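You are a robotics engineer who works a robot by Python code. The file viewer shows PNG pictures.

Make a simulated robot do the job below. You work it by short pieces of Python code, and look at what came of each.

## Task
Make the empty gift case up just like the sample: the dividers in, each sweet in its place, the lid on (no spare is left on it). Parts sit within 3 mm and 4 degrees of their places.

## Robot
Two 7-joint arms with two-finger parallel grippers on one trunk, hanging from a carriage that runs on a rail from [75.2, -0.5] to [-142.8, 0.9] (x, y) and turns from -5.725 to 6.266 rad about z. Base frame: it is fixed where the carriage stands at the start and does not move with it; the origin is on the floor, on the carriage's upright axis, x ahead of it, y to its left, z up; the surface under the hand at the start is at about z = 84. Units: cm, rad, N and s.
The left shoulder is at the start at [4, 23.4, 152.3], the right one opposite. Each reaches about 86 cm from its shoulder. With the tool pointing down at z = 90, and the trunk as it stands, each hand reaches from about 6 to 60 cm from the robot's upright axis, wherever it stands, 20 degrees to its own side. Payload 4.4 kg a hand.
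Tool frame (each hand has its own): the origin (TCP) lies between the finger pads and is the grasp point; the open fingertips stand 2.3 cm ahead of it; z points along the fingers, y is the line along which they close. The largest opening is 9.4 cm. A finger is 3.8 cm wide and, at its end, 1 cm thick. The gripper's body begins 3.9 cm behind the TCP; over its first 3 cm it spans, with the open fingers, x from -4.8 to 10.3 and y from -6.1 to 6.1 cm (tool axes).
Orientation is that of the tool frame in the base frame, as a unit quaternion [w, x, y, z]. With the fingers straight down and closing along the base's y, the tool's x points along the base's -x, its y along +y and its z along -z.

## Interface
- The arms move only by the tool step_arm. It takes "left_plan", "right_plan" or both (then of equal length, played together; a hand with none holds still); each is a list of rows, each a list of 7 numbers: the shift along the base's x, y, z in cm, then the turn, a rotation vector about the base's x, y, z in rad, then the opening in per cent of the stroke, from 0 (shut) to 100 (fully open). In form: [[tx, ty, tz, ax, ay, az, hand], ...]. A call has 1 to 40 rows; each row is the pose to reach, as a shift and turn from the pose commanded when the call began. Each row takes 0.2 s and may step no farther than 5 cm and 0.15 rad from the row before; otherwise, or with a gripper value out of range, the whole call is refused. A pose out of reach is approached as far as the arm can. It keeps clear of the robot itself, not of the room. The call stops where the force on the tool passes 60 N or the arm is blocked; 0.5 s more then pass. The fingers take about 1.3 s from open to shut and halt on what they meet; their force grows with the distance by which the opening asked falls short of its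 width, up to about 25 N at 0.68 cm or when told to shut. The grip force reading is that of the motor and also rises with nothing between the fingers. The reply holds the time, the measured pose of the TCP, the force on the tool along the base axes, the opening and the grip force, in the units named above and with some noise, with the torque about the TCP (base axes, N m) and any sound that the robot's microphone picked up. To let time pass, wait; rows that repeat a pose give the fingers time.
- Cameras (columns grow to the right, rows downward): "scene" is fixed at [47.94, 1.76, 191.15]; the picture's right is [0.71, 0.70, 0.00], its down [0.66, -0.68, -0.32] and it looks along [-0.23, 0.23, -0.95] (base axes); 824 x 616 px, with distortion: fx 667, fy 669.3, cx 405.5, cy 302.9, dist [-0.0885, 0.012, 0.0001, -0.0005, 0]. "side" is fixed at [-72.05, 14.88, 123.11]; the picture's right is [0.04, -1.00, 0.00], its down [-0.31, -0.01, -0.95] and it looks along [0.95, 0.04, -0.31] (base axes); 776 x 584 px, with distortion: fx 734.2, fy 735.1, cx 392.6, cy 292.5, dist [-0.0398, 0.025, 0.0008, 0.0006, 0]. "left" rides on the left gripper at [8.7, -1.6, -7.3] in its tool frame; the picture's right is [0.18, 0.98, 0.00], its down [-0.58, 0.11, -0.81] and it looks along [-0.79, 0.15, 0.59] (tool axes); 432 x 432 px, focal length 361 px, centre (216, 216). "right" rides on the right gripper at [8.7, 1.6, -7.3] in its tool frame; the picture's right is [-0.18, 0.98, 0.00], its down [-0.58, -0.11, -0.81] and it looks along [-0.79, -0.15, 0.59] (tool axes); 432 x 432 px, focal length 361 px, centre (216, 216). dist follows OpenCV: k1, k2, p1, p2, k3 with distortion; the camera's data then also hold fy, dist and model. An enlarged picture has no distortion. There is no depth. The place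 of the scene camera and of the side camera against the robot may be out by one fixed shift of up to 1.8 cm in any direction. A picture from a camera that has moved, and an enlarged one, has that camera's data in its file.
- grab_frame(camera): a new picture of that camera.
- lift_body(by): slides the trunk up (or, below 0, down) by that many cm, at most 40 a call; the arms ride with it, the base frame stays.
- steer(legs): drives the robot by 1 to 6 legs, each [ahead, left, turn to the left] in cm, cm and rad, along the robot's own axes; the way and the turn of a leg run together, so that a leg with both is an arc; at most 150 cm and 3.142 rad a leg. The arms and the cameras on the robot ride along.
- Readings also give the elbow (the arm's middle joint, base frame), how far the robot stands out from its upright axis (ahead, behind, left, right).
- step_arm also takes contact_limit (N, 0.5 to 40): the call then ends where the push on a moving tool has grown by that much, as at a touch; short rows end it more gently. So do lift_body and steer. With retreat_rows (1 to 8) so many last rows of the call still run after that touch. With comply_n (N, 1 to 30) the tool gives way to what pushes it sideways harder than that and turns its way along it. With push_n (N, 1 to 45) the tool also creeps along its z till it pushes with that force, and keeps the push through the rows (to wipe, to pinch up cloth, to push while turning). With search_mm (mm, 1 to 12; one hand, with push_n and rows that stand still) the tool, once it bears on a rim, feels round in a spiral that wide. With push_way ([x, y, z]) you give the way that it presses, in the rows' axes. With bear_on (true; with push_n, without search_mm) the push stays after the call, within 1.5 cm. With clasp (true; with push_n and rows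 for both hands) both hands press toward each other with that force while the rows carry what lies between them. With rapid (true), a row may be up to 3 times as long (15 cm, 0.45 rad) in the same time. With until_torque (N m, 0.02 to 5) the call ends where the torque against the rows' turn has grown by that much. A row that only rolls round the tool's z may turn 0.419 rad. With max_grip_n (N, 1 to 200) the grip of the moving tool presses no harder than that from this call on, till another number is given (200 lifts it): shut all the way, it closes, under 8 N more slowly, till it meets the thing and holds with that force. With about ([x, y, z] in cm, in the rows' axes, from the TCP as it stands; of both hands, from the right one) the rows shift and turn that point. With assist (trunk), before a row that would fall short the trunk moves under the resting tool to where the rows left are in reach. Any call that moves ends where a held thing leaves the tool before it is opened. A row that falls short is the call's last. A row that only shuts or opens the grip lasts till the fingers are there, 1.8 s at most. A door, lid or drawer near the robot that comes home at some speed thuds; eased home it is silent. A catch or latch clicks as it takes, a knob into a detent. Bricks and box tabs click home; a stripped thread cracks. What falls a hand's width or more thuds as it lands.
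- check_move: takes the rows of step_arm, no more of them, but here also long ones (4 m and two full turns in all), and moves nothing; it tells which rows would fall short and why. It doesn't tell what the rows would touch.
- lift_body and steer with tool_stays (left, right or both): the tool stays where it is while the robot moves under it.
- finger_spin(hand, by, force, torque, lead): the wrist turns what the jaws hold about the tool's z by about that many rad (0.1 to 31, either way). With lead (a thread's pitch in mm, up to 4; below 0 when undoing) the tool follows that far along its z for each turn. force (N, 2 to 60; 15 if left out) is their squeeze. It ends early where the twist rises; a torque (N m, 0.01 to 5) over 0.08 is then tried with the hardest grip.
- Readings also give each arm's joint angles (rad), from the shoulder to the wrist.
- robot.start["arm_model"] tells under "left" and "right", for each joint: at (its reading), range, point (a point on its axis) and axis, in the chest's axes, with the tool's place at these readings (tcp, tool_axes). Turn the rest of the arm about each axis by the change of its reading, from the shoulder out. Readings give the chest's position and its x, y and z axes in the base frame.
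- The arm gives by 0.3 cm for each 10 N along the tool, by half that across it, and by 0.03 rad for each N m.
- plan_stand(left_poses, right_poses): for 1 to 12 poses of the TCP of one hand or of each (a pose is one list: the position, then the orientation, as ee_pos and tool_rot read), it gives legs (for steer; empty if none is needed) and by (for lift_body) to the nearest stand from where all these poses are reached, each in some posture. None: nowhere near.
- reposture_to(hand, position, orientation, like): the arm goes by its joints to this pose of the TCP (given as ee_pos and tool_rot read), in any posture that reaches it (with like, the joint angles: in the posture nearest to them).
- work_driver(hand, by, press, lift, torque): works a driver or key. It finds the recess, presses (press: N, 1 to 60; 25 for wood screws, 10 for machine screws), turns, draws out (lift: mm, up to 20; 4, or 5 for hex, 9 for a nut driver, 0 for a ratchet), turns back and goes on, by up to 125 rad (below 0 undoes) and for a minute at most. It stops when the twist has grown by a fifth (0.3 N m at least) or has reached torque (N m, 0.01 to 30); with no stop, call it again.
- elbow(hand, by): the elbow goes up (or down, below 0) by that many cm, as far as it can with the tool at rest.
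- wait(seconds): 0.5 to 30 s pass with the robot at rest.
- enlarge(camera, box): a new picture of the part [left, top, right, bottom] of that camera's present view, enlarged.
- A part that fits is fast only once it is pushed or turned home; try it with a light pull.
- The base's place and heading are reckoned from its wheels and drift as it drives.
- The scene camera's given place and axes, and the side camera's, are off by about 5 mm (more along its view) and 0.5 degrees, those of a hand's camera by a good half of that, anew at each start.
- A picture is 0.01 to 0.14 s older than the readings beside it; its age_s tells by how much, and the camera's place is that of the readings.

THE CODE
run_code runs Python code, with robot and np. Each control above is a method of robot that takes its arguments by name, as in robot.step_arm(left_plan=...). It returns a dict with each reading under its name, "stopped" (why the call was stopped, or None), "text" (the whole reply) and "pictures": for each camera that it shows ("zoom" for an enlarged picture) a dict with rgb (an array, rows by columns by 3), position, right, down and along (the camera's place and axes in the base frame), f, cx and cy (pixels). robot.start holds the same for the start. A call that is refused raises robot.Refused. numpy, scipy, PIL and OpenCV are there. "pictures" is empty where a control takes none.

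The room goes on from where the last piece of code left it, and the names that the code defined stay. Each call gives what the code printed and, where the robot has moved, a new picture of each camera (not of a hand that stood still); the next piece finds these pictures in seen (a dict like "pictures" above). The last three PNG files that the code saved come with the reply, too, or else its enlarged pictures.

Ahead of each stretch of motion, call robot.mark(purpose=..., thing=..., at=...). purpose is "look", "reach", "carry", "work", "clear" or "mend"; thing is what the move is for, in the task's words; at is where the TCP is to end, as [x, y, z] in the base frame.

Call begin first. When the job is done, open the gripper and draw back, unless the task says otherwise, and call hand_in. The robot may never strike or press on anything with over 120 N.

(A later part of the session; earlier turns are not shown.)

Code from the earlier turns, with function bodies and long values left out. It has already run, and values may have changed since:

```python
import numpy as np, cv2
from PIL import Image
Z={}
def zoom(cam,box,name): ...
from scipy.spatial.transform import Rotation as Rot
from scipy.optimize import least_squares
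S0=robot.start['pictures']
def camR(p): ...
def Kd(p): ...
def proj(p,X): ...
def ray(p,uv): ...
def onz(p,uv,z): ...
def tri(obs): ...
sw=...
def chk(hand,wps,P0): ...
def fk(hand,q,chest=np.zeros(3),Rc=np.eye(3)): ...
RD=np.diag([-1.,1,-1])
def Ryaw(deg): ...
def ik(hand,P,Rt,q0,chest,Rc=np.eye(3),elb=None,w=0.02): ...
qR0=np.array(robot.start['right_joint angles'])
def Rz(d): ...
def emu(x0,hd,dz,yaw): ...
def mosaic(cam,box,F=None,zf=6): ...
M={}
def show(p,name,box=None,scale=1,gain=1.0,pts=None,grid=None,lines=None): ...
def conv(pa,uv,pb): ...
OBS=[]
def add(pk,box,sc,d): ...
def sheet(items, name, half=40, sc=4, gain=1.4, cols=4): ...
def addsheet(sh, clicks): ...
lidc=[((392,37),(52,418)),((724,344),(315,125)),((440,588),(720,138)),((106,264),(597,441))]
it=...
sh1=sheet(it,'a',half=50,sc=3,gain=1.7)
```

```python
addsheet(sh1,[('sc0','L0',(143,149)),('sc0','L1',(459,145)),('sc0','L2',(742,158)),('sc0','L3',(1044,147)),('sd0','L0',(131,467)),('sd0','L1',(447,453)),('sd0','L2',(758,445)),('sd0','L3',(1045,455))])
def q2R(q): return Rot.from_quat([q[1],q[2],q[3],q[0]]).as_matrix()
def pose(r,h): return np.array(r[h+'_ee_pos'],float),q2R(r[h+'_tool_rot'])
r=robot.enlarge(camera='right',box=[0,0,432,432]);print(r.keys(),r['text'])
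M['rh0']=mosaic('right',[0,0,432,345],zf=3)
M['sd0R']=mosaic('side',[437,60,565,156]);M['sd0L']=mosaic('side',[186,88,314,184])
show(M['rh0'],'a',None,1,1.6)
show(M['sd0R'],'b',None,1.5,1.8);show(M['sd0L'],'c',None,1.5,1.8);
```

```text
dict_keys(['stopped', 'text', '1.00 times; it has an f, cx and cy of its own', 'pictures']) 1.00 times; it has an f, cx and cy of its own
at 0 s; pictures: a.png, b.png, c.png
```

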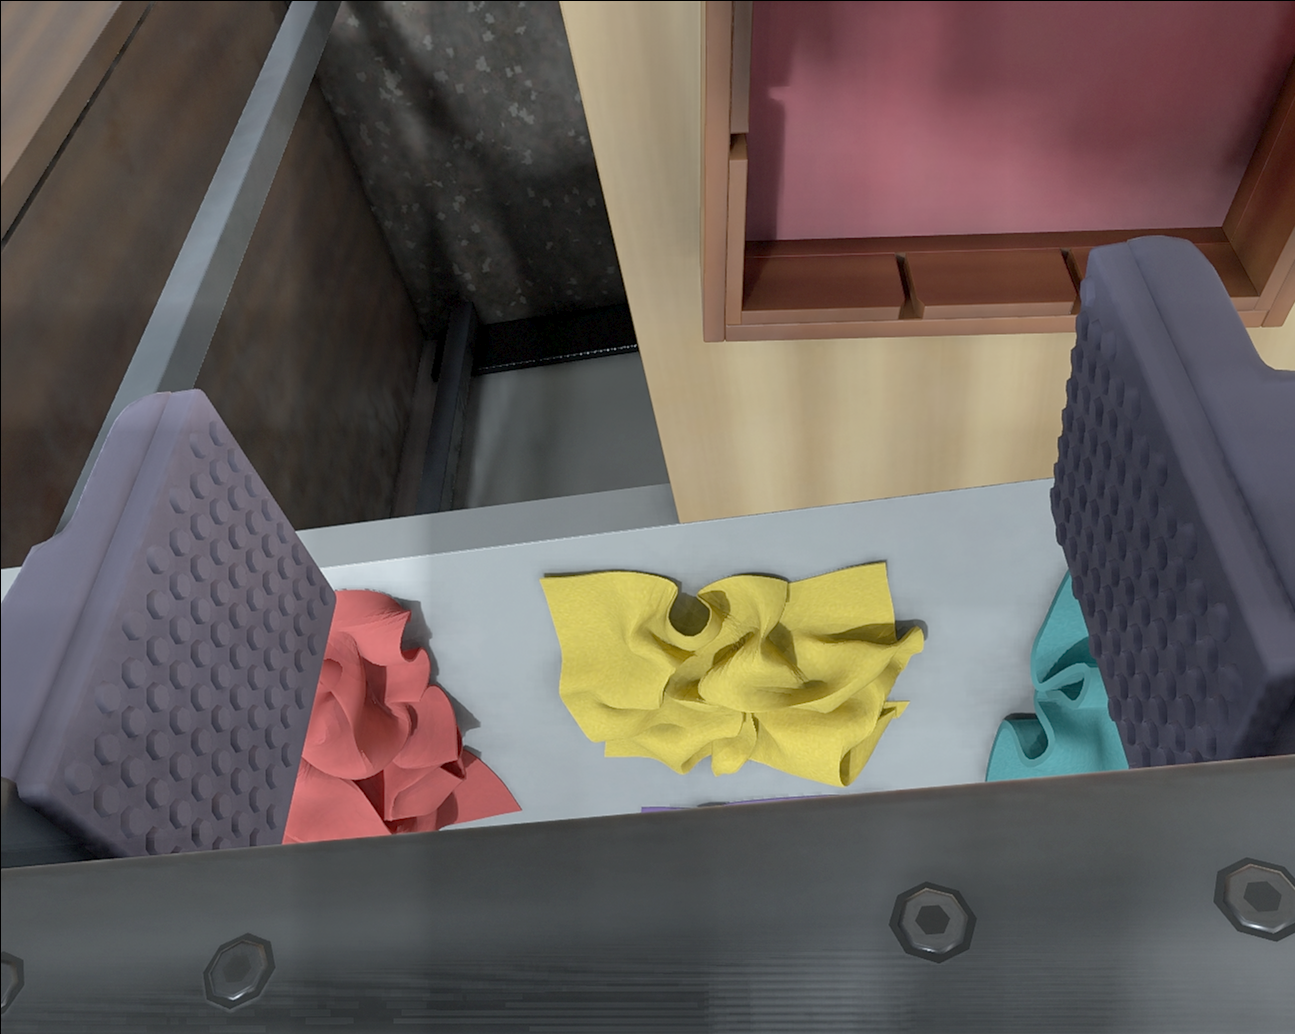

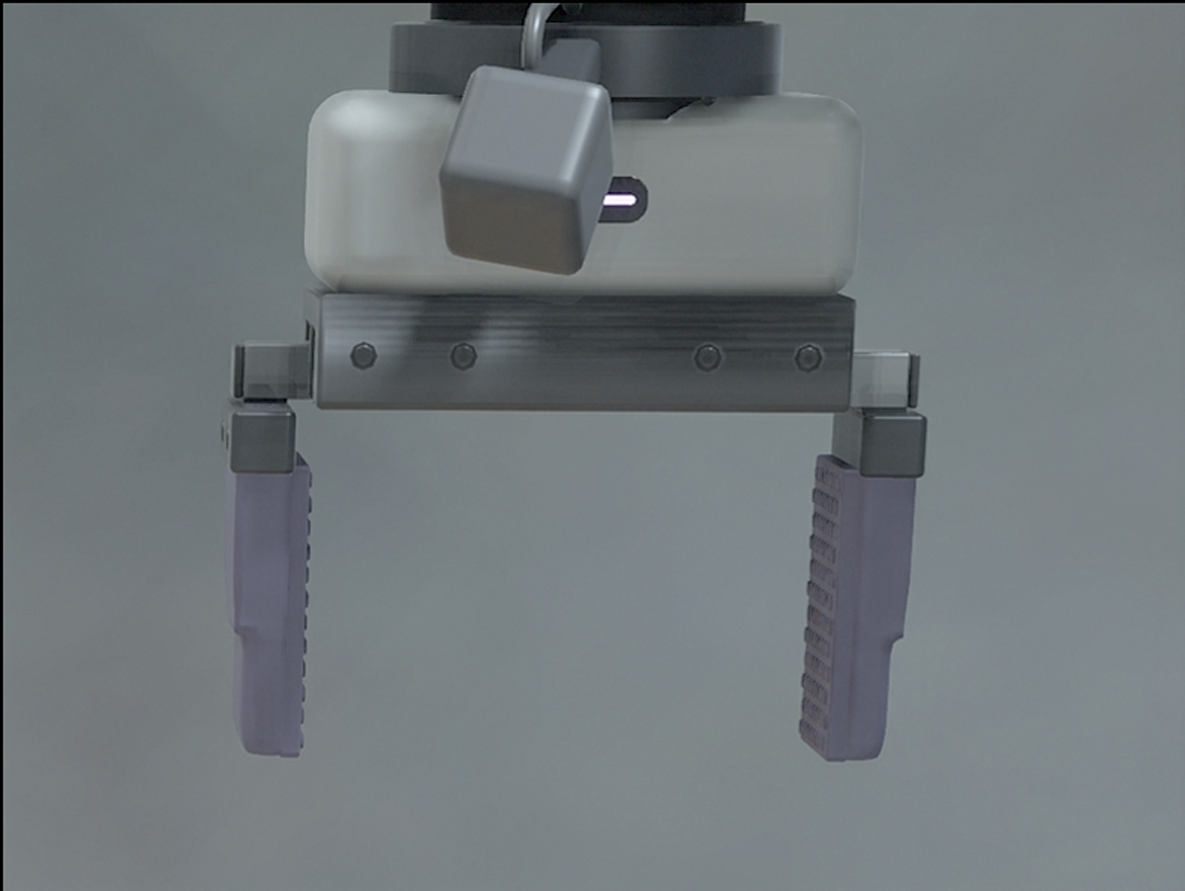

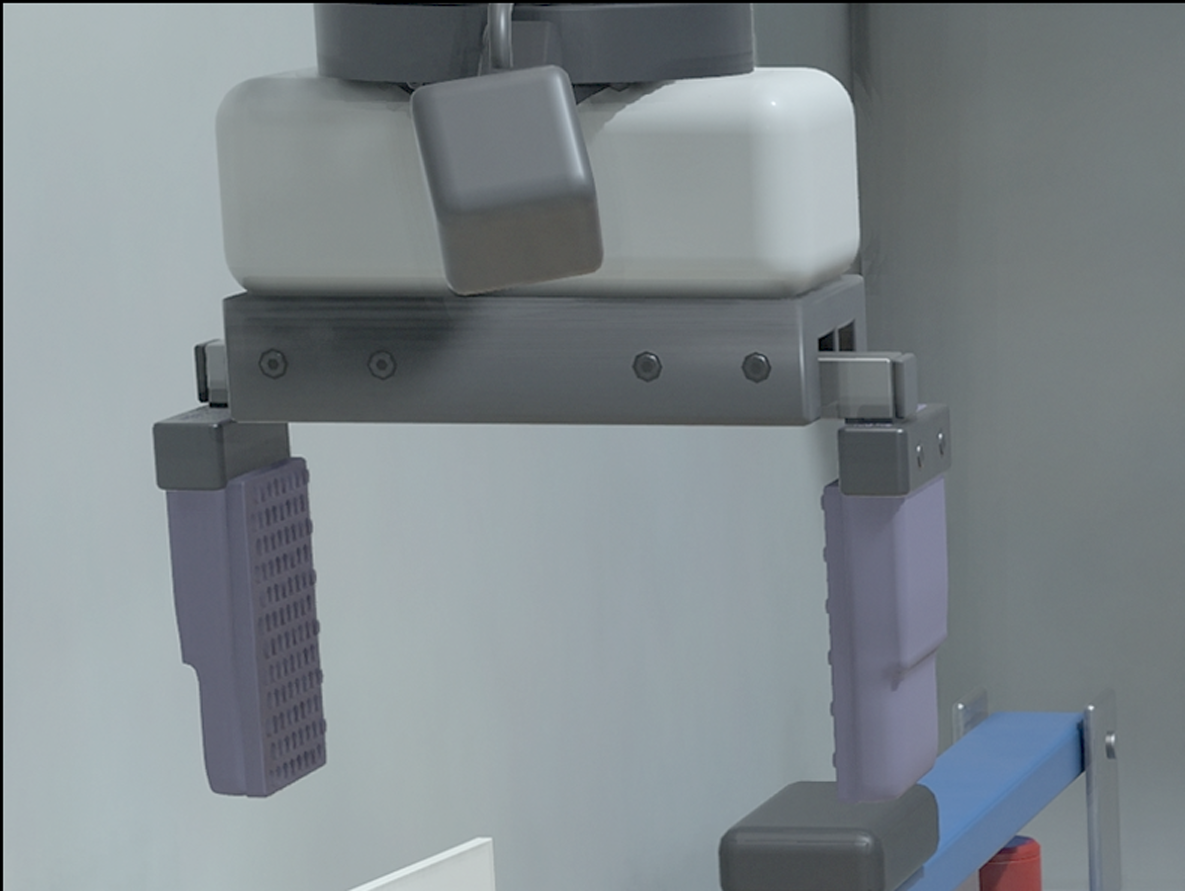

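```python
SHOT={}  # picture key -> dict(P,R,gap,stand) tool pose when the picture was taken
def shot(pk,r,h='right',stand=0,grp=None):
    P,R=pose(r,h);SHOT[pk]=dict(P=P,R=R,gap=r[h+'_finger_gap'],stand=stand,grp=grp or pk)
shot('rh0',robot.start,grp='r0');shot('sd0R',robot.start,grp='r0');shot('sd0L',robot.start,'left',grp='l0')
add('sd0R',[0,0],1.5,{'sA':(363,355),'sB':(463,356),'sC':(707,357),'sD':(807,357),'tMn':(829,762),'tMf':(800,733),'tPn':(299,757)})
add('sd0L',[0,0],1.5,{'sA':(272,364),'sB':(381,365),'sC':(647,366),'sD':(756,367),'tPn':(266,797),'tPf':(326,764)})
add('rh0',[0,0],1,{'sA':(1259,899),'sB':(933,921),'sC':(238,971),'tMn':(200,389),'tMf':(336,596),'tPn':(1090,250),'Cfm':(704,342),'Ifm':(742,311)})
MR0=camR(S0['right'])@RD   # rows: camera axes in tool frame
MP0=np.array([8.7,1.6,-7.3])
# parameters: name -> (value, prior mean, prior sigma)
PAR={}
def par(n,v,s):
    v=np.atleast_1d(np.array(v,float));PAR[n]=[v.copy(),v.copy(),np.ones_like(v)*s]
par('shift',[0,0,0],1.2)
for c in('scene','side'): par(c+'_t',[0,0,0],0.6);par(c+'_r',[0,0,0],0.009);par(c+'_f',0,0.002)
par('h_t',[0,0,0],0.25);par('h_r',[0,0,0],0.005);par('h_f',0,0.001)
par('screw',[2.2,2.4,4.3,-5],1.0);par('tip',[1.7,0.08,2.3],[0.15,0.08,0.04]);par('hs',[1.1,1.3,-3.2],0.5)
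par('case',[54.5,13,-9.1,88.5],3);par('cdim',[11.8,9.1,10.6,7.9,4.2],0.5)
par('lid',[-5.5,38,-1.5,86],3);par('ldim',[11.8,9.1],0.5)
par('dz',86.7,3);par('dlen',[8.25,10.9],0.5)
for i in range(5): par('D%d'%i,[19.5,45.7-4*i,-1.5],3)
par('odo1',[0,0,0],[1,1,0.02])
def V(): return {k:v[0] for k,v in PAR.items()}
def casept(v,u,w,z=0):
    c=v['case'];return Rz(c[2])@np.array([u,w,z])+[c[0],c[1],c[3]]
def toolpt(n,v,gap):
    s=v['screw'];t=v['tip'];h=v['hs']
    if n[0]=='s': return np.array([s[0],{'A':s[2],'B':s[1],'C':-s[1],'D':-s[2]}[n[1]],s[3]])
    if n[0]=='t': return np.array([t[0]*(1 if n[2]=='n' else -1),(gap/2+t[1])*(1 if n[1]=='P' else -1),t[2]])
    if n[0]=='h': return np.array([h[0]*(1 if n[2]=='n' else -1),(gap/2+h[1])*(1 if n[1]=='P' else -1),h[2]])
def worldpt(n,v):
    if n in v: return v[n]
    if n[0]=='D':
        i=int(n[1]);d=v[n[:2]];L=v['dlen'][i%2]*(1 if n[2]=='f' else -1)
        return np.array([d[0],d[1],v['dz'][0]])+Rz(d[2])@[L,0,0]
    if n[0] in 'CIF':
        su=1 if n[1]=='f' else -1;sw=1 if n[2]=='p' else -1;d=v['cdim']
        return casept(v,su*d[0],sw*d[1]) if n[0]=='C' else casept(v,su*d[2],sw*d[3],-d[4] if n[0]=='F' else 0)
    if n[0]=='L':
        su,sw=[(-1,1),(1,1),(1,-1),(-1,-1)][int(n[1])];c=v['lid']
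        return Rz(c[2])@np.array([su*v['ldim'][0],sw*v['ldim'][1],0])+[c[0],c[1],c[3]]
def rv(a): return cv2.Rodrigues(np.array(a,float))[0]
def toolpose(pk,v):
    s=SHOT[pk];P,R=s['P'],s['R']
    k='e_'+s['grp']
    if k in v: P=P+v[k][:3];R=rv(v[k][3:])@R
    if s['stand']:
        o=v['odo%d'%s['stand']];Ro=rv([0,0,o[2]]);P=Ro@P+[o[0],o[1],0];R=Ro@R
    return P,R
def cal(p,v=None,pk=None,PR=None):
    # calibrated copy of a picture (world frame)
    v=v or V();c=p['cam'];q=dict(p)
    if c in('scene','side'):
        R=camR(S0[c])@rv(v[c+'_r']).T;q['position']=S0[c]['position']+v['shift']+v[c+'_t'];q['f']=p['f']*(1+v[c+'_f'][0])
    else:
        P,Rt=PR if PR is not None else toolpose(pk,v)
        R=MR0@rv(v['h_r']).T@Rt.T;q['position']=P+Rt@(MP0+v['h_t']);q['f']=p['f']*(1+v['h_f'][0])
    q['right'],q['down'],q['along']=R
    return q
def pj(q,X):
    d=X-q['position'];z=d@q['along'];return np.stack([q['f']*(d@q['right'])/z+q['cx'],q['f']*(d@q['down'])/z+q['cy']],-1)
def istool(n): return n[0] in 'sth' and n not in PAR
def bundle(verbose=True):
    for s in SHOT.values():
        if 'e_'+s['grp'] not in PAR: par('e_'+s['grp'],np.zeros(6),[.04,.04,.04,.001,.001,.001])
    keys=list(PAR);sz=[len(PAR[k][0]) for k in keys];off=np.r_[0,np.cumsum(sz)]
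    x0=np.concatenate([PAR[k][0] for k in keys]);mu=np.concatenate([PAR[k][1] for k in keys]);sg=np.concatenate([PAR[k][2] for k in keys])
    def un(x): return {k:x[off[i]:off[i+1]] for i,k in enumerate(keys)}
    def res(x,raw=False):
        v=un(x);cs={};out=[]
        for pk,n,uv in OBS:
            if pk not in cs: cs[pk]=(cal(M[pk],v,pk),toolpose(pk,v) if pk in SHOT else None)
            q,tp=cs[pk]
            X=tp[0]+tp[1]@toolpt(n,v,SHOT[pk]['gap']) if istool(n) else worldpt(n,v)
            e=(pj(q,X)-uv)*((X-q['position'])@q['along'])/q['f']   # cm
            out.append(e if raw else e/(0.06 if n[0]=='t' else 0.025))
        if raw: return out
        return np.r_[np.ravel(out),(x-mu)/sg]
    s=least_squares(res,x0,x_scale=sg,loss='soft_l1',f_scale=2)
    v=un(s.x);sd=un(np.sqrt(np.diag(np.linalg.inv(s.jac.T@s.jac))))
    for k in keys: PAR[k][0]=v[k].copy()
    e=res(s.x,True)
    print('rms mm',10*np.sqrt(np.mean(np.square(e))),'worst',[(OBS[i][0],OBS[i][1],(10*e[i]).round(1)) for i in np.argsort([-np.linalg.norm(a) for a in e])[:6]])
    if verbose:
        for k in keys:
            if verbose is True or k in verbose: print(k,np.array2string(v[k],precision=4),'+-',np.array2string(sd[k],precision=4))
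bundle()
```

```text
rms mm 0.14743339054804144 worst [('sd0R', 'tMn', array([-0.5, -0.5])), ('sd0R', 'tMf', array([0. , 0.7])), ('sc0', 'Inm', array([-0.4,  0. ])), ('sc0', 'Cfp', array([ 0.3, -0.2])), ('sd0', 'Inp', array([-0. ,  0.4])), ('sd0R', 'tPn', array([-0.2, -0.3]))]
shift [-0.4917  0.5787 -0.5803] +- [0.4285 0.461  0.4749]
scene_t [0.0027 0.2704 0.4496] +- [0.4492 0.4572 0.4764]
scene_r [-0.0117 -0.0042  0.0091] +- [0.0023 0.0018 0.003 ]
scene_f [-0.0004] +- [0.0019]
side_t [-0.1238 -0.1238 -0.6361] +- [0.4503 0.4605 0.4744]
side_r [-0.0031  0.0017 -0.0006] +- [0.0007 0.0007 0.003 ]
side_f [0.] +- [0.0017]
h_t [0.13   0.0639 0.065 ] +- [0.079  0.0274 0.0607]
h_r [0.002  0.003  0.0028] +- [0.0022 0.0046 0.0035]
h_f [0.] +- [0.001]
screw [ 2.6804  2.155   3.9172 -4.8045] +- [0.0772 0.0118 0.0141 0.0513]
tip [1.8501 0.0844 2.2975] +- [0.0442 0.0268 0.0395]
hs [ 1.1  1.3 -3.2] +- [0.5 0.5 0.5]
case [54.7845 13.3398 -8.8092 88.6332] +- [0.1845 0.043  0.1733 0.0827]
cdim [11.978   9.2577 10.7802  8.0745  3.8217] +- [0.0306 0.0222 0.027  0.0192 0.0297]
lid [-6.3817 37.7476 -1.1655 86.0325] +- [0.1783 0.1657 0.1779 0.0894]
ldim [11.8896  9.1856] +- [0.03  0.022]
dz [86.8997] +- [0.085]
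dlen [ 8.5    11.2035] +- [0.0208 0.027 ]
D0 [18.9711 45.711  -1.1242] +- [0.1964 0.1039 0.1958]
D1 [18.887  41.7171 -1.207 ] +- [0.1885 0.1005 0.1869]
D2 [18.8008 37.7425 -1.1366] +- [0.181  0.0979 0.1954]
D3 [18.7134 33.7533 -1.1524] +- [0.1741 0.0959 0.1857]
D4 [18.638  29.7455 -1.1831] +- [0.1677 0.0946 0.1927]
odo1 [ 0.  0. -0.] +- [1.   1.   0.02]
e_r0 [-0.0022  0.0051 -0.0287 -0.0005 -0.     -0.0001] +- [0.0399 0.0395 0.0352 0.001  0.001  0.001 ]
e_l0 [ 0.0034 -0.0058  0.0294 -0.0001  0.0001  0.    ] +- [0.0399 0.0395 0.0353 0.001  0.001  0.001 ]
at 0 s; pictures: none, as the robot has not moved
```

```python
def U(box,sc,uv): return (np.array(uv,float)+0.5)/sc-0.5+np.array(box[:2])
v=V();sc=cal(M['sc0']);sd=cal(M['sd0'])
def incase(X,v=None):
    v=v or V();c=v['case'];return Rz(-c[2])@(X-[c[0],c[1],c[3]])
zc=v['case'][3]
print('slots near wall');[print(incase(onz(sc,U([1740,2130],1.4,p),zc))) for p in [(310,503),(347,475),(548,322),(584,293)]]
print('slots far wall');[print(incase(onz(sc,U([2260,2650],1.3,p),zc))) for p in [(553,581),(586,554),(327,767),(362,739)]]
print('slots +y wall');[print(incase(onz(sc,U([1740,2130],1.4,p),zc))) for p in [(974,354),(1001,388),(804,93)]];[print(incase(onz(sc,U([2260,2650],1.3,p),zc))) for p in [(591,120),(617,155),(829,390)]]
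def onplane(p,uv,X0,n):
    o,d=ray(p,uv);return o+d*((X0-o)@n)/(d@n)
ex=Rz(v['case'][2])@[1,0,0]
print('far slots from side');[print(incase(onplane(sd,U([2020,360],1.5,p),casept(v,10.78,0),ex))) for p in [(581,190),(594,191),(829,202),(843,203),(571,63),(603,66),(577,85),(341,183)]]
print('case bottom',incase(onplane(sd,U([2020,360],1.5,(53,559)),casept(v,-12,0),ex)))
# divider D3 near end
for uv,dl in [((680,469),0),((697,469),0),((682,524),0),((692,566),0.5),((708,566),0.5)]:
    print(onplane(sd,U([860,770],1.2,uv),worldpt('D3n',v)+[dl,0,0],Rz(-1.17)@[1,0,0]))
print('board',tri([(sc,U([0,0],0.3,(752,386))),(sd,U([860,770],1.2,(330,100)))]))
from scipy.ndimage import map_coordinates,gaussian_filter
def ring(q,X,r,ang):
    d=X-q['position'];D=np.linalg.norm(d);d/=D
    a=q['right']-d*(q['right']@d);a/=np.linalg.norm(a);b=np.cross(d,a)
    rr=r/np.sqrt(1-(r/D)**2)
    return pj(q,X+rr*(np.outer(np.cos(ang),a)+np.outer(np.sin(ang),b)))
def sphere_edges(q,X,r,ang,w=0.25):
    rs=np.linspace(r-w,r+w,41);P=np.array([ring(q,X,a,ang) for a in rs])
    im=np.stack([map_coordinates(q['rgb'][...,c],[P[...,1],P[...,0]],order=1,output=float) for c in range(3)],-1)
    g=np.linalg.norm(np.gradient(gaussian_filter(im,(1.5,0.7,0)),axis=0),axis=-1)
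    i=g[2:-2].argmax(0)+2
    return P[i,np.arange(len(ang))]
def fitsphere(views,X,r=1.5,fixr=False,fixz=False,ws=(0.4,0.2,0.12)):
    X=np.array(X,float);z0=X[2];r0=r
    for w in ws:
        rays=[]
        for q,ang in views:
            for uv in sphere_edges(q,X,r,ang,w):
                d=q['along']+q['right']*(uv[0]-q['cx'])/q['f']+q['down']*(uv[1]-q['cy'])/q['f'];rays.append((q['position'],d/np.linalg.norm(d)))
        O=np.array([a for a,b in rays]);D=np.array([b for a,b in rays])
        f=lambda x:np.r_[np.linalg.norm(np.cross(x[:3]-O,D),axis=1)-x[3],30*(x[3]-r0)*fixr,30*(x[2]-z0)*fixz]
        s=least_squares(f,np.r_[X,r],loss='cauchy',f_scale=0.015);X,r=s.x[:3],s.x[3]
    return X,r,np.mean(np.abs(s.fun[:-2])<0.03)
A_top=np.radians(np.linspace(185,355,60));A_all=np.radians(np.linspace(0,360,90,endpoint=False))
SW={}
def fitall():
    sc=cal(M['sc0']);sd=cal(M['sd0'])
    for k,(a,b) in sw.items():
        X,_=tri([(sc,conv(S0['scene'],a,M['sc0'])),(sd,conv(S0['side'],b,M['sd0']))])
        X=onz(sc,conv(S0['scene'],a,M['sc0']),X[2]-0.25)
        X,r,ok=fitsphere([(sc,A_all),(sd,A_top)],X,1.48)
        SW[k]=X;print(k,X,round(r,3),round(ok,2))
fitall()
tl=[]
for q in(sc,sd):
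  for k in SW:
    uv=pj(q,SW[k]);h=110 if q is sd else 75
    R_=ring(q,SW[k],1.48,np.linspace(0,2*np.pi,25))
    tl.append(cv2.resize(show(q,None,[uv[0]-h,uv[1]-h,uv[0]+h,uv[1]+h],1,1.3,pts=None,lines=list(zip(R_[::2],R_[1::2]))),(170,170)))
Image.fromarray(np.vstack([np.hstack(tl[i:i+7]) for i in range(0,28,7)])).save('a.png')
```

```text
slots near wall
[-10.79   -3.106   0.   ]
[-10.789  -2.276   0.   ]
[-10.797   2.286   0.   ]
[-10.822   3.128   0.   ]
slots far wall
[10.8    2.274  0.   ]
[10.804  3.065 -0.   ]
[10.79  -3.092  0.   ]
[10.802 -2.277  0.   ]
slots +y wall
[-5.802  8.121  0.   ]
[-5.047  8.13   0.   ]
[-11.296   8.596   0.   ]
[5.003 8.128 0.   ]
[5.775 8.111 0.   ]
[11.294  8.558  0.   ]
far slots from side
[10.78   2.792 -2.752]
[10.78   2.508 -2.759]
[10.78  -2.589 -2.728]
[10.78  -2.891 -2.734]
[10.78  3.06  0.05]
[10.78   2.364  0.019]
[10.78   2.921 -0.428]
[10.78   8.073 -2.879]
case bottom [-12.      9.235  -4.399]
[ 7.515 34.109 86.905]
[ 7.509 33.822 86.914]
[ 7.515 34.126 85.91 ]
[ 8.015 34.113 84.92 ]
[ 8.009 33.84  84.928]
board (array([31.265, 46.997, 84.952]), [0.32522575557697747, 0.3252257555769748])
w1 [-15.236   2.923  86.584] 1.585 0.61
w2 [-13.792  23.821  86.587] 1.56 0.68
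w3 [-5.852 16.353 86.581] 1.565 0.7
w4 [12.654 25.175 86.495] 1.609 0.59
o1 [-17.032  12.597  86.575] 1.588 0.69
o2 [ 9.376  6.144 86.521] 1.619 0.62
o3 [35.33  25.593 85.588] 1.632 0.67
b1 [-6.61  21.967 86.555] 1.589 0.73
b2 [15.564  5.512 86.507] 1.623 0.67
b3 [24.919  7.816 86.461] 1.63 0.61
g1 [ 0.459 20.434 86.539] 1.591 0.73
g2 [ 7.07  20.481 86.527] 1.607 0.67
g3 [12.738 18.469 86.511] 1.617 0.6
g4 [36.69   8.173 85.577] 1.648 0.65
at 0 s; pictures: a.png
```

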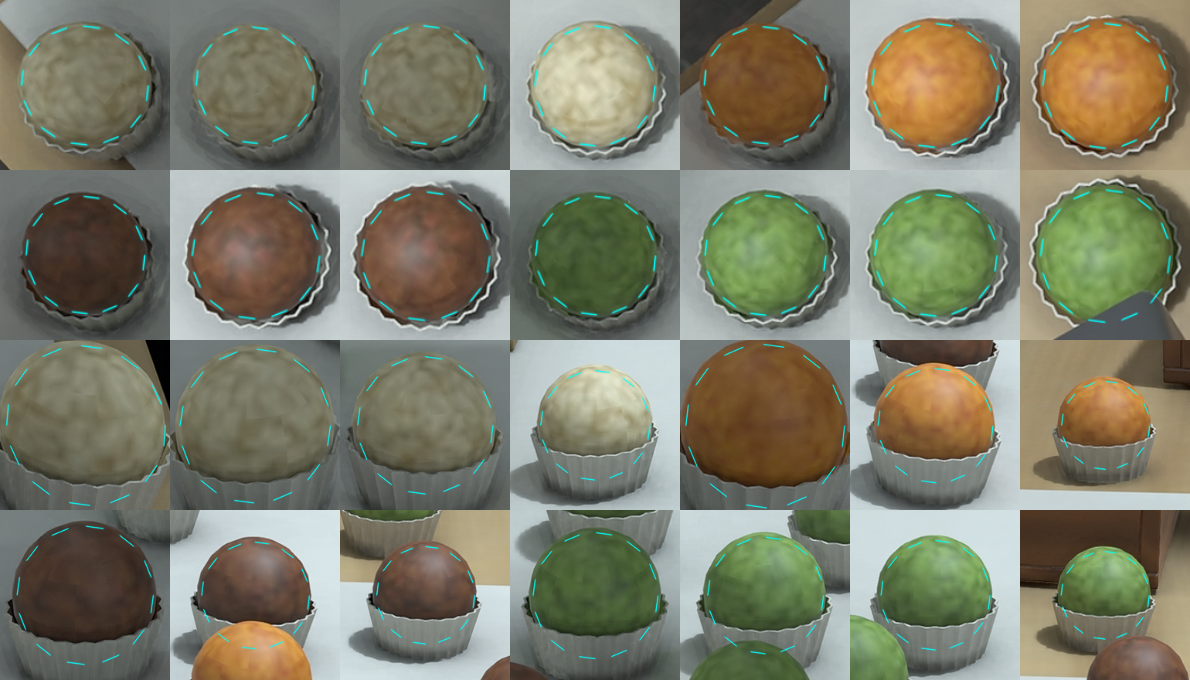

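```python
CMD={h:[np.array(robot.start[h+'_ee_pos'],float),RD.copy(),100.] for h in('left','right')}
LAST=robot.start
def pct(g): return float(np.clip(100*g/9.4,0,100))
def yaw_of(R): return np.degrees(np.arctan2(-R[1,0],-R[0,0]))
def tilt_of(R): return np.degrees(R[:2,2])
def curve(pts,blend):
    pts=[np.array(p,float) for p in pts];out=[pts[0]]
    if np.isscalar(blend): blend=[blend]*len(pts)
    for i in range(1,len(pts)-1):
        a,b,c=pts[i-1:i+2];la,lc=np.linalg.norm(b-a),np.linalg.norm(c-b)
        bl=blend[i-1];bi,bo=(bl,bl) if np.isscalar(bl) else bl
        s=b+(a-b)*min(bi/la,1 if i==1 else .5);e=b+(c-b)*min(bo/lc,1 if i==len(pts)-2 else .5)
        out+=[(1-t)**2*s+2*t*(1-t)*b+t*t*e for t in np.linspace(0,1,25)]
    out.append(pts[-1]);out=np.array(out)
    s=np.r_[0,np.cumsum(np.linalg.norm(np.diff(out,axis=0),axis=1))]
    k=np.r_[True,np.diff(s)>1e-9]
    return out[k],s[k]
def sstep(x): x=np.clip(x,0,1);return x*x*(3-2*x)
def plan(h,wps,R1=None,gap=None,blend=5,vmax=4.2,acc=1.2,n=None,rspan=(0,1),gspan=(0,1),base=None,turn=None):
    P0,Rc,g0=CMD[h]
    if base is not None: P0,Rc=base
    C,s=curve([P0]+list(wps),blend);L=s[-1]
    w=np.zeros(3) if R1 is None else Rot.from_matrix(R1@Rc.T).as_rotvec()
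    g1=g0 if gap is None else pct(gap)
    for N in ([n] if n else range(1,41)):
        k=np.arange(1,N+1);ramp=min(np.ceil(vmax/acc),N/2+0.5)
        vv=np.minimum(np.minimum(k,N+1-k)/ramp,1.);u=np.cumsum(vv)/vv.sum()
        P=np.stack([np.interp(u*L,s,C[:,i]) for i in range(3)],1) if L>0 else np.tile(P0,(N,1))
        x=np.clip((u-rspan[0])/(rspan[1]-rspan[0]),0,1);fr=x if rspan==(0,1) else 0.5*x+0.5*sstep(x)
        st=np.diff(np.r_[0,u])*L
        if n or (st.max()<=vmax and st[0]<=acc*1.001 and np.diff(np.r_[0,fr]).max()*np.linalg.norm(w)<=0.145): break
    fg=np.clip((u-gspan[0])/(gspan[1]-gspan[0]),0,1)
    return [[float(a) for a in np.r_[P[i]-P0,w*fr[i],g0+(g1-g0)*fg[i]]] for i in range(N)]
def report(r,h='right'):
    P,R=pose(r,h)
    print(h,'t',r.get('t'),'P',P,'yaw %.2f'%yaw_of(R),'tilt',tilt_of(R).round(2),'err',(P-CMD[h][0]).round(2),'gap',r[h+'_finger_gap'],'grip',r[h+'_gripper_force'],'F',r[h+'_wrist_force'],'M',r[h+'_moment'],'elb',r[h+'_elbow'],'q',np.round(r[h+'_joint angles'],2),'stop',r['stopped'])
    ex=[l for l in r['text'].split('\n') if not l.startswith(('t:','left_','right_','trunk travel','robot x','stands out','chest'))]
    if ex: print('  >>',ex)
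def run(right=None,left=None,quiet=False,**kw):
    global LAST
    a={}
    if right is not None: a['right_plan']=right
    if left is not None: a['left_plan']=left
    r=robot.step_arm(**a,**kw);LAST=r
    for h,rows in(('right',right),('left',left)):
        if rows is None: continue
        e=rows[-1];CMD[h]=[CMD[h][0]+e[:3],rv(e[3:6])@CMD[h][1],e[6]]
        if not quiet or r['stopped']: report(r,h)
        if r['stopped'] or 'push_n' in kw or 'comply_n' in kw: CMD[h][0],CMD[h][1]=pose(r,h)
    return r
pl=plan('left',[(21,31,103)],n=9);pr=plan('right',[(42,-8,107)],Ryaw(-45),n=9)
print(np.array(pl));print(np.array(pr))
print(robot.check_move(left_plan=pl,right_plan=pr)['text'])
Rc=Rz(90);ch=np.array([0,0,152.3])
q=qR0.copy()
for P,y in [((18.7,33.75,103),-1),((18.7,33.75,88),-1),((54.8,16,88),-9),((19,45.7,88),-1),((60,12.5,88),81),((63.6,17.4,89),-9),((-15.2,2.9,88.6),81),((-15.2,2.9,88.6),-9),((-13.8,23.8,88.6),81),((-6.4,37.7,89),81),((-6.4,37.7,89),-1)]:
    q,e,pts=ik('right',np.array(P),Ryaw(y),np.array([0,.5,-.3,1.4,.5,-1.3,1.]),ch,Rc);print(P,y,q.round(2),round(e,2),pts[3].round(1))
```

```text
[[ -0.672  -0.45   -0.167   0.      0.      0.    100.   ]
 [ -2.016  -1.349  -0.501   0.      0.      0.    100.   ]
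 [ -4.032  -2.697  -1.002   0.      0.      0.    100.   ]
 [ -6.721  -4.496  -1.671   0.      0.      0.    100.   ]
 [ -9.409  -6.294  -2.339   0.      0.      0.    100.   ]
 [-12.098  -8.093  -3.008   0.      0.      0.    100.   ]
 [-14.114  -9.441  -3.509   0.      0.      0.    100.   ]
 [-15.458 -10.34   -3.843   0.      0.      0.    100.   ]
 [-16.13  -10.79   -4.01    0.      0.      0.    100.   ]]
[[ -0.394  -0.466  -0.148   0.      0.     -0.033 100.   ]
 [ -1.181  -1.397  -0.445   0.      0.     -0.098 100.   ]
 [ -2.362  -2.795  -0.89    0.      0.     -0.196 100.   ]
 [ -3.938  -4.658  -1.483   0.      0.     -0.327 100.   ]
 [ -5.513  -6.522  -2.077   0.      0.     -0.458 100.   ]
 [ -7.088  -8.385  -2.67    0.      0.     -0.589 100.   ]
 [ -8.269  -9.783  -3.115   0.      0.     -0.687 100.   ]
 [ -9.056 -10.714  -3.412   0.      0.     -0.753 100.   ]
 [ -9.45  -11.18   -3.56    0.      0.     -0.785 100.   ]]
every row is in reach
(18.7, 33.75, 103) -1 [-0.13  0.08 -0.21  1.95  0.05 -1.8   1.81] 0.0 [ 25.8   2.1 114.8]
(18.7, 33.75, 88) -1 [-0.09  0.07 -0.22  1.44  0.05 -1.34  1.81] 0.0 [ 25.3   3.5 114.8]
(54.8, 16, 88) -9 [-0.47  0.49  0.3   1.35  0.65 -1.07  1.31] 0.0 [ 41.8  -8.2 121.9]
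(19, 45.7, 88) -1 [ 0.25  0.06 -0.27  1.05  0.13 -1.27  1.8 ] 0.0 [ 24.9  16.1 116.8]
(60, 12.5, 88) 81 [-0.55  0.84 -0.09  1.22  1.06 -0.74 -0.14] 0.0 [ 51.2  -6.5 129.3]
(63.6, 17.4, 89) -9 [-0.35  0.63  0.31  1.08  0.82 -1.05  1.12] 0.0 [ 46.2  -3.5 123.4]
(-15.2, 2.9, 88.6) 81 [-0.31 -0.19 -1.14  1.21 -0.38 -1.26  1.39] 0.0 [ 13.6  -6.  117.4]
(-15.2, 2.9, 88.6) -9 [-0.53 -0.33 -0.79  1.21 -0.66 -1.12  2.7 ] 0.0 [  9.1 -11.5 121.2]
(-13.8, 23.8, 88.6) 81 [ 0.05 -0.24 -0.95  1.07 -0.1  -1.29  1.16] 0.0 [ 12.    7.6 116.7]
(-6.4, 37.7, 89) 81 [ 0.28 -0.17 -0.81  0.95  0.09 -1.27  0.95] 0.0 [ 14.8  16.3 117.8]
(-6.4, 37.7, 89) -1 [ 0.18 -0.3  -0.49  0.95 -0.18 -1.26  2.19] 0.0 [ 11.   13.2 118. ]
at 0 s; pictures: scene, side
```

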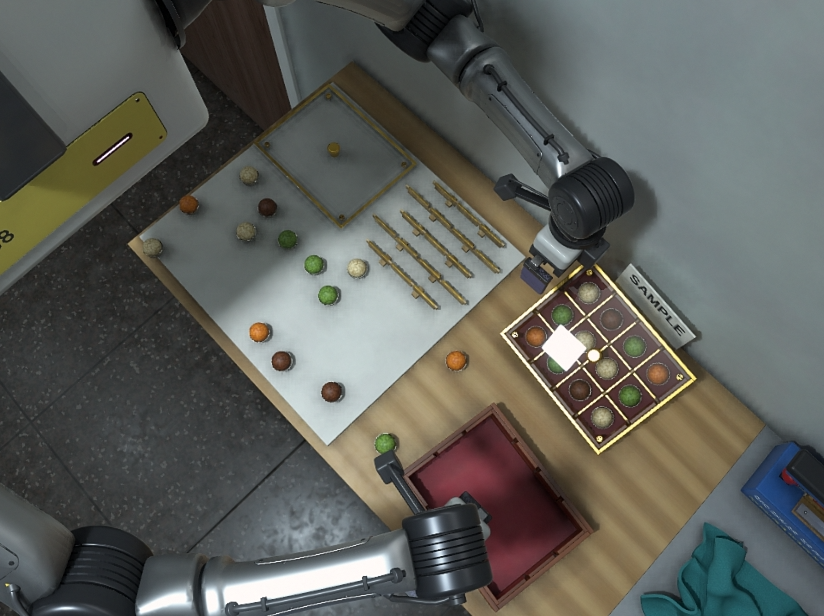

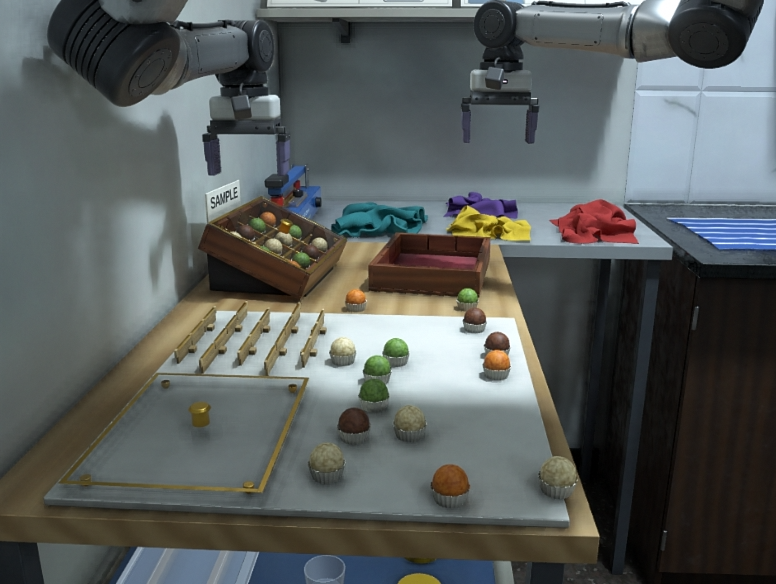

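```python
robot.mark(purpose='reach',thing='long divider (draw the hands in before turning to the table)',at=[42,-8,107])
r=run(right=pr,left=pl);print(r['stands out'],r['chest position'])
```

```text
right t 2.3 P [ 42.03  -8.15 107.  ] yaw -45.18 tilt [ 0.11 -0.04] err [ 0.03 -0.15  0.  ] gap 9.39 grip 0.1 F [0.8, 0.1, 0.2] M [0.0, 0.0, -0.01] elb [21.38, -33.49, 120.75] q [ 0.45  0.34 -0.93  1.74  0.56 -1.73  1.73] stop None
  >> ["left joints allow a turn about the tool's z of: [4.189, -2.094]", "right joints allow a turn about the tool's z of: [1.92, -5.411]"]
left t 2.3 P [ 21.23  31.15 103.11] yaw 0.11 tilt [0. 0.] err [0.23 0.15 0.11] gap 9.39 grip 0.1 F [0.0, -0.3, 0.5] M [0.01, 0.03, -0.03] elb [-8.53, 44.12, 123.04] q [-0.51  0.59 -0.16  2.18  0.42 -1.53  0.44] stop None
  >> ["left joints allow a turn about the tool's z of: [4.189, -2.094]", "right joints allow a turn about the tool's z of: [1.92, -5.411]"]
[47.7, 16.0, 51.8, 41.2] [0.05, -0.01, 152.36]
at 2 s; pictures: scene, right, left, side
```

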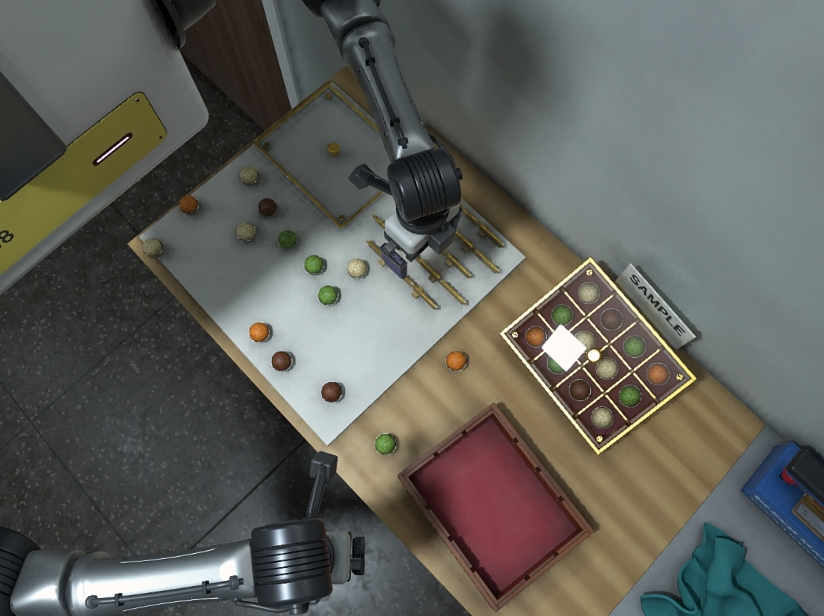

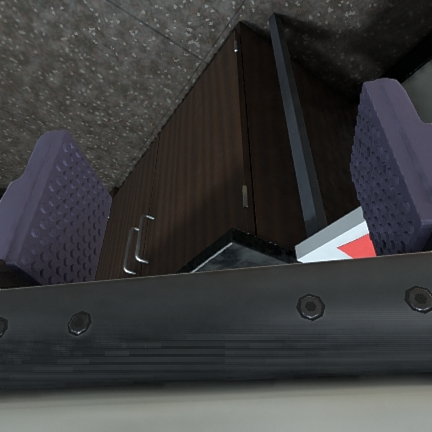

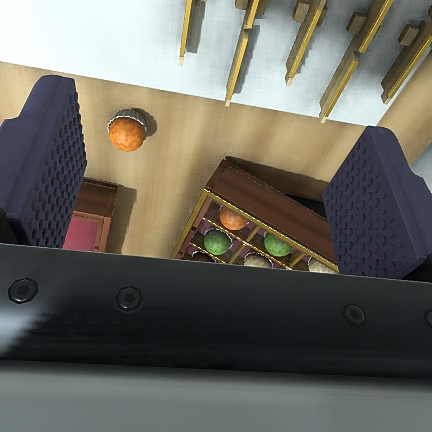

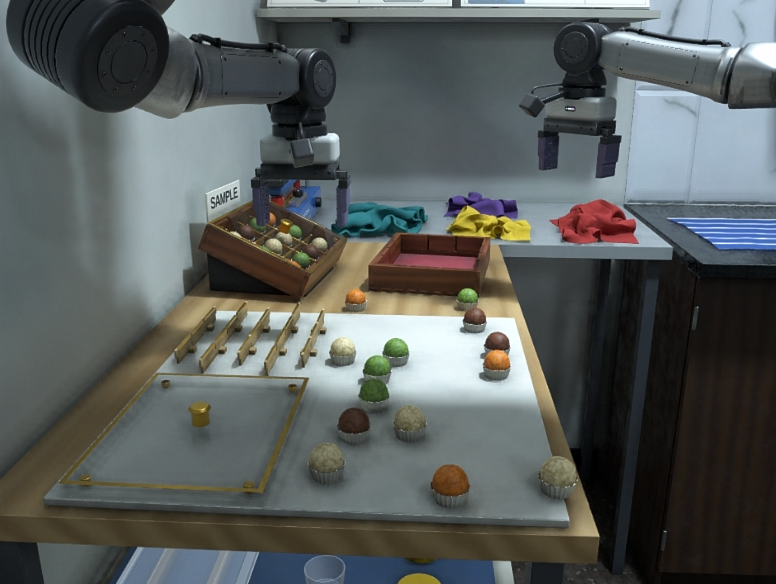

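```python
def avg(n=6,hs=('right',),pr=False):
    rs=[robot.wait(seconds=0.5) for _ in range(n)]
    out=dict(rs[-1])
    for h in hs:
        P=np.array([r[h+'_ee_pos'] for r in rs]);Q=Rot.from_matrix([pose(r,h)[1] for r in rs]);m=Q.mean()
        if pr: print(h,P,np.degrees((Q*m.inv()).as_rotvec()))
        q=m.as_quat();out[h+'_ee_pos']=P.mean(0);out[h+'_tool_rot']=[q[3],q[0],q[1],q[2]]
        for k in('_wrist_force','_moment'): out[h+k]=np.mean([r[h+k] for r in rs],0).round(3)
        out[h+'_finger_gap']=round(float(np.mean([r[h+'_finger_gap'] for r in rs])),3)
    if pr: print([r['robot x, y, heading'] for r in rs],[r['chest position'] for r in rs])
    return out
a=avg(6,('left','right'),True)
M['sc1']=mosaic('scene',[390,395,605,616])
M['sd1L']=mosaic('side',[240,135,368,231]);M['sd1R']=mosaic('side',[510,85,638,181])
shot('sd1L',a,'left');shot('sd1R',a)
show(M['sc1'],'a',None,0.85,1.5);show(M['sd1L'],'b',None,1.5,1.8);show(M['sd1R'],'c',None,1.5,1.8);
```

```text
left [[ 21.24  31.17 103.11]
 [ 21.25  31.17 103.11]
 [ 21.25  31.17 103.11]
 [ 21.25  31.17 103.11]
 [ 21.25  31.17 103.11]
 [ 21.25  31.17 103.11]] [[0. 0. 0.]
 [0. 0. 0.]
 [0. 0. 0.]
 [0. 0. 0.]
 [0. 0. 0.]
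 [0. 0. 0.]]
right [[ 42.02  -8.12 107.  ]
 [ 42.03  -8.12 107.01]
 [ 42.03  -8.12 107.01]
 [ 42.03  -8.12 107.01]
 [ 42.03  -8.12 107.01]
 [ 42.03  -8.12 107.01]] [[-0.  0. -0.]
 [-0.  0. -0.]
 [-0.  0. -0.]
 [-0.  0. -0.]
 [-0.  0. -0.]
 [-0.  0. -0.]]
[[-0.08, -0.07, -0.0], [-0.08, -0.07, -0.0], [-0.08, -0.07, -0.0], [-0.08, -0.07, -0.0], [-0.08, -0.07, -0.0], [-0.08, -0.07, -0.0]] [[0.04, -0.01, 152.36], [0.04, -0.01, 152.36], [0.04, -0.01, 152.36], [0.04, -0.01, 152.36], [0.04, -0.01, 152.36], [0.04, -0.01, 152.36]]
at 5 s; pictures: scene, side, a.png, b.png, c.png
```

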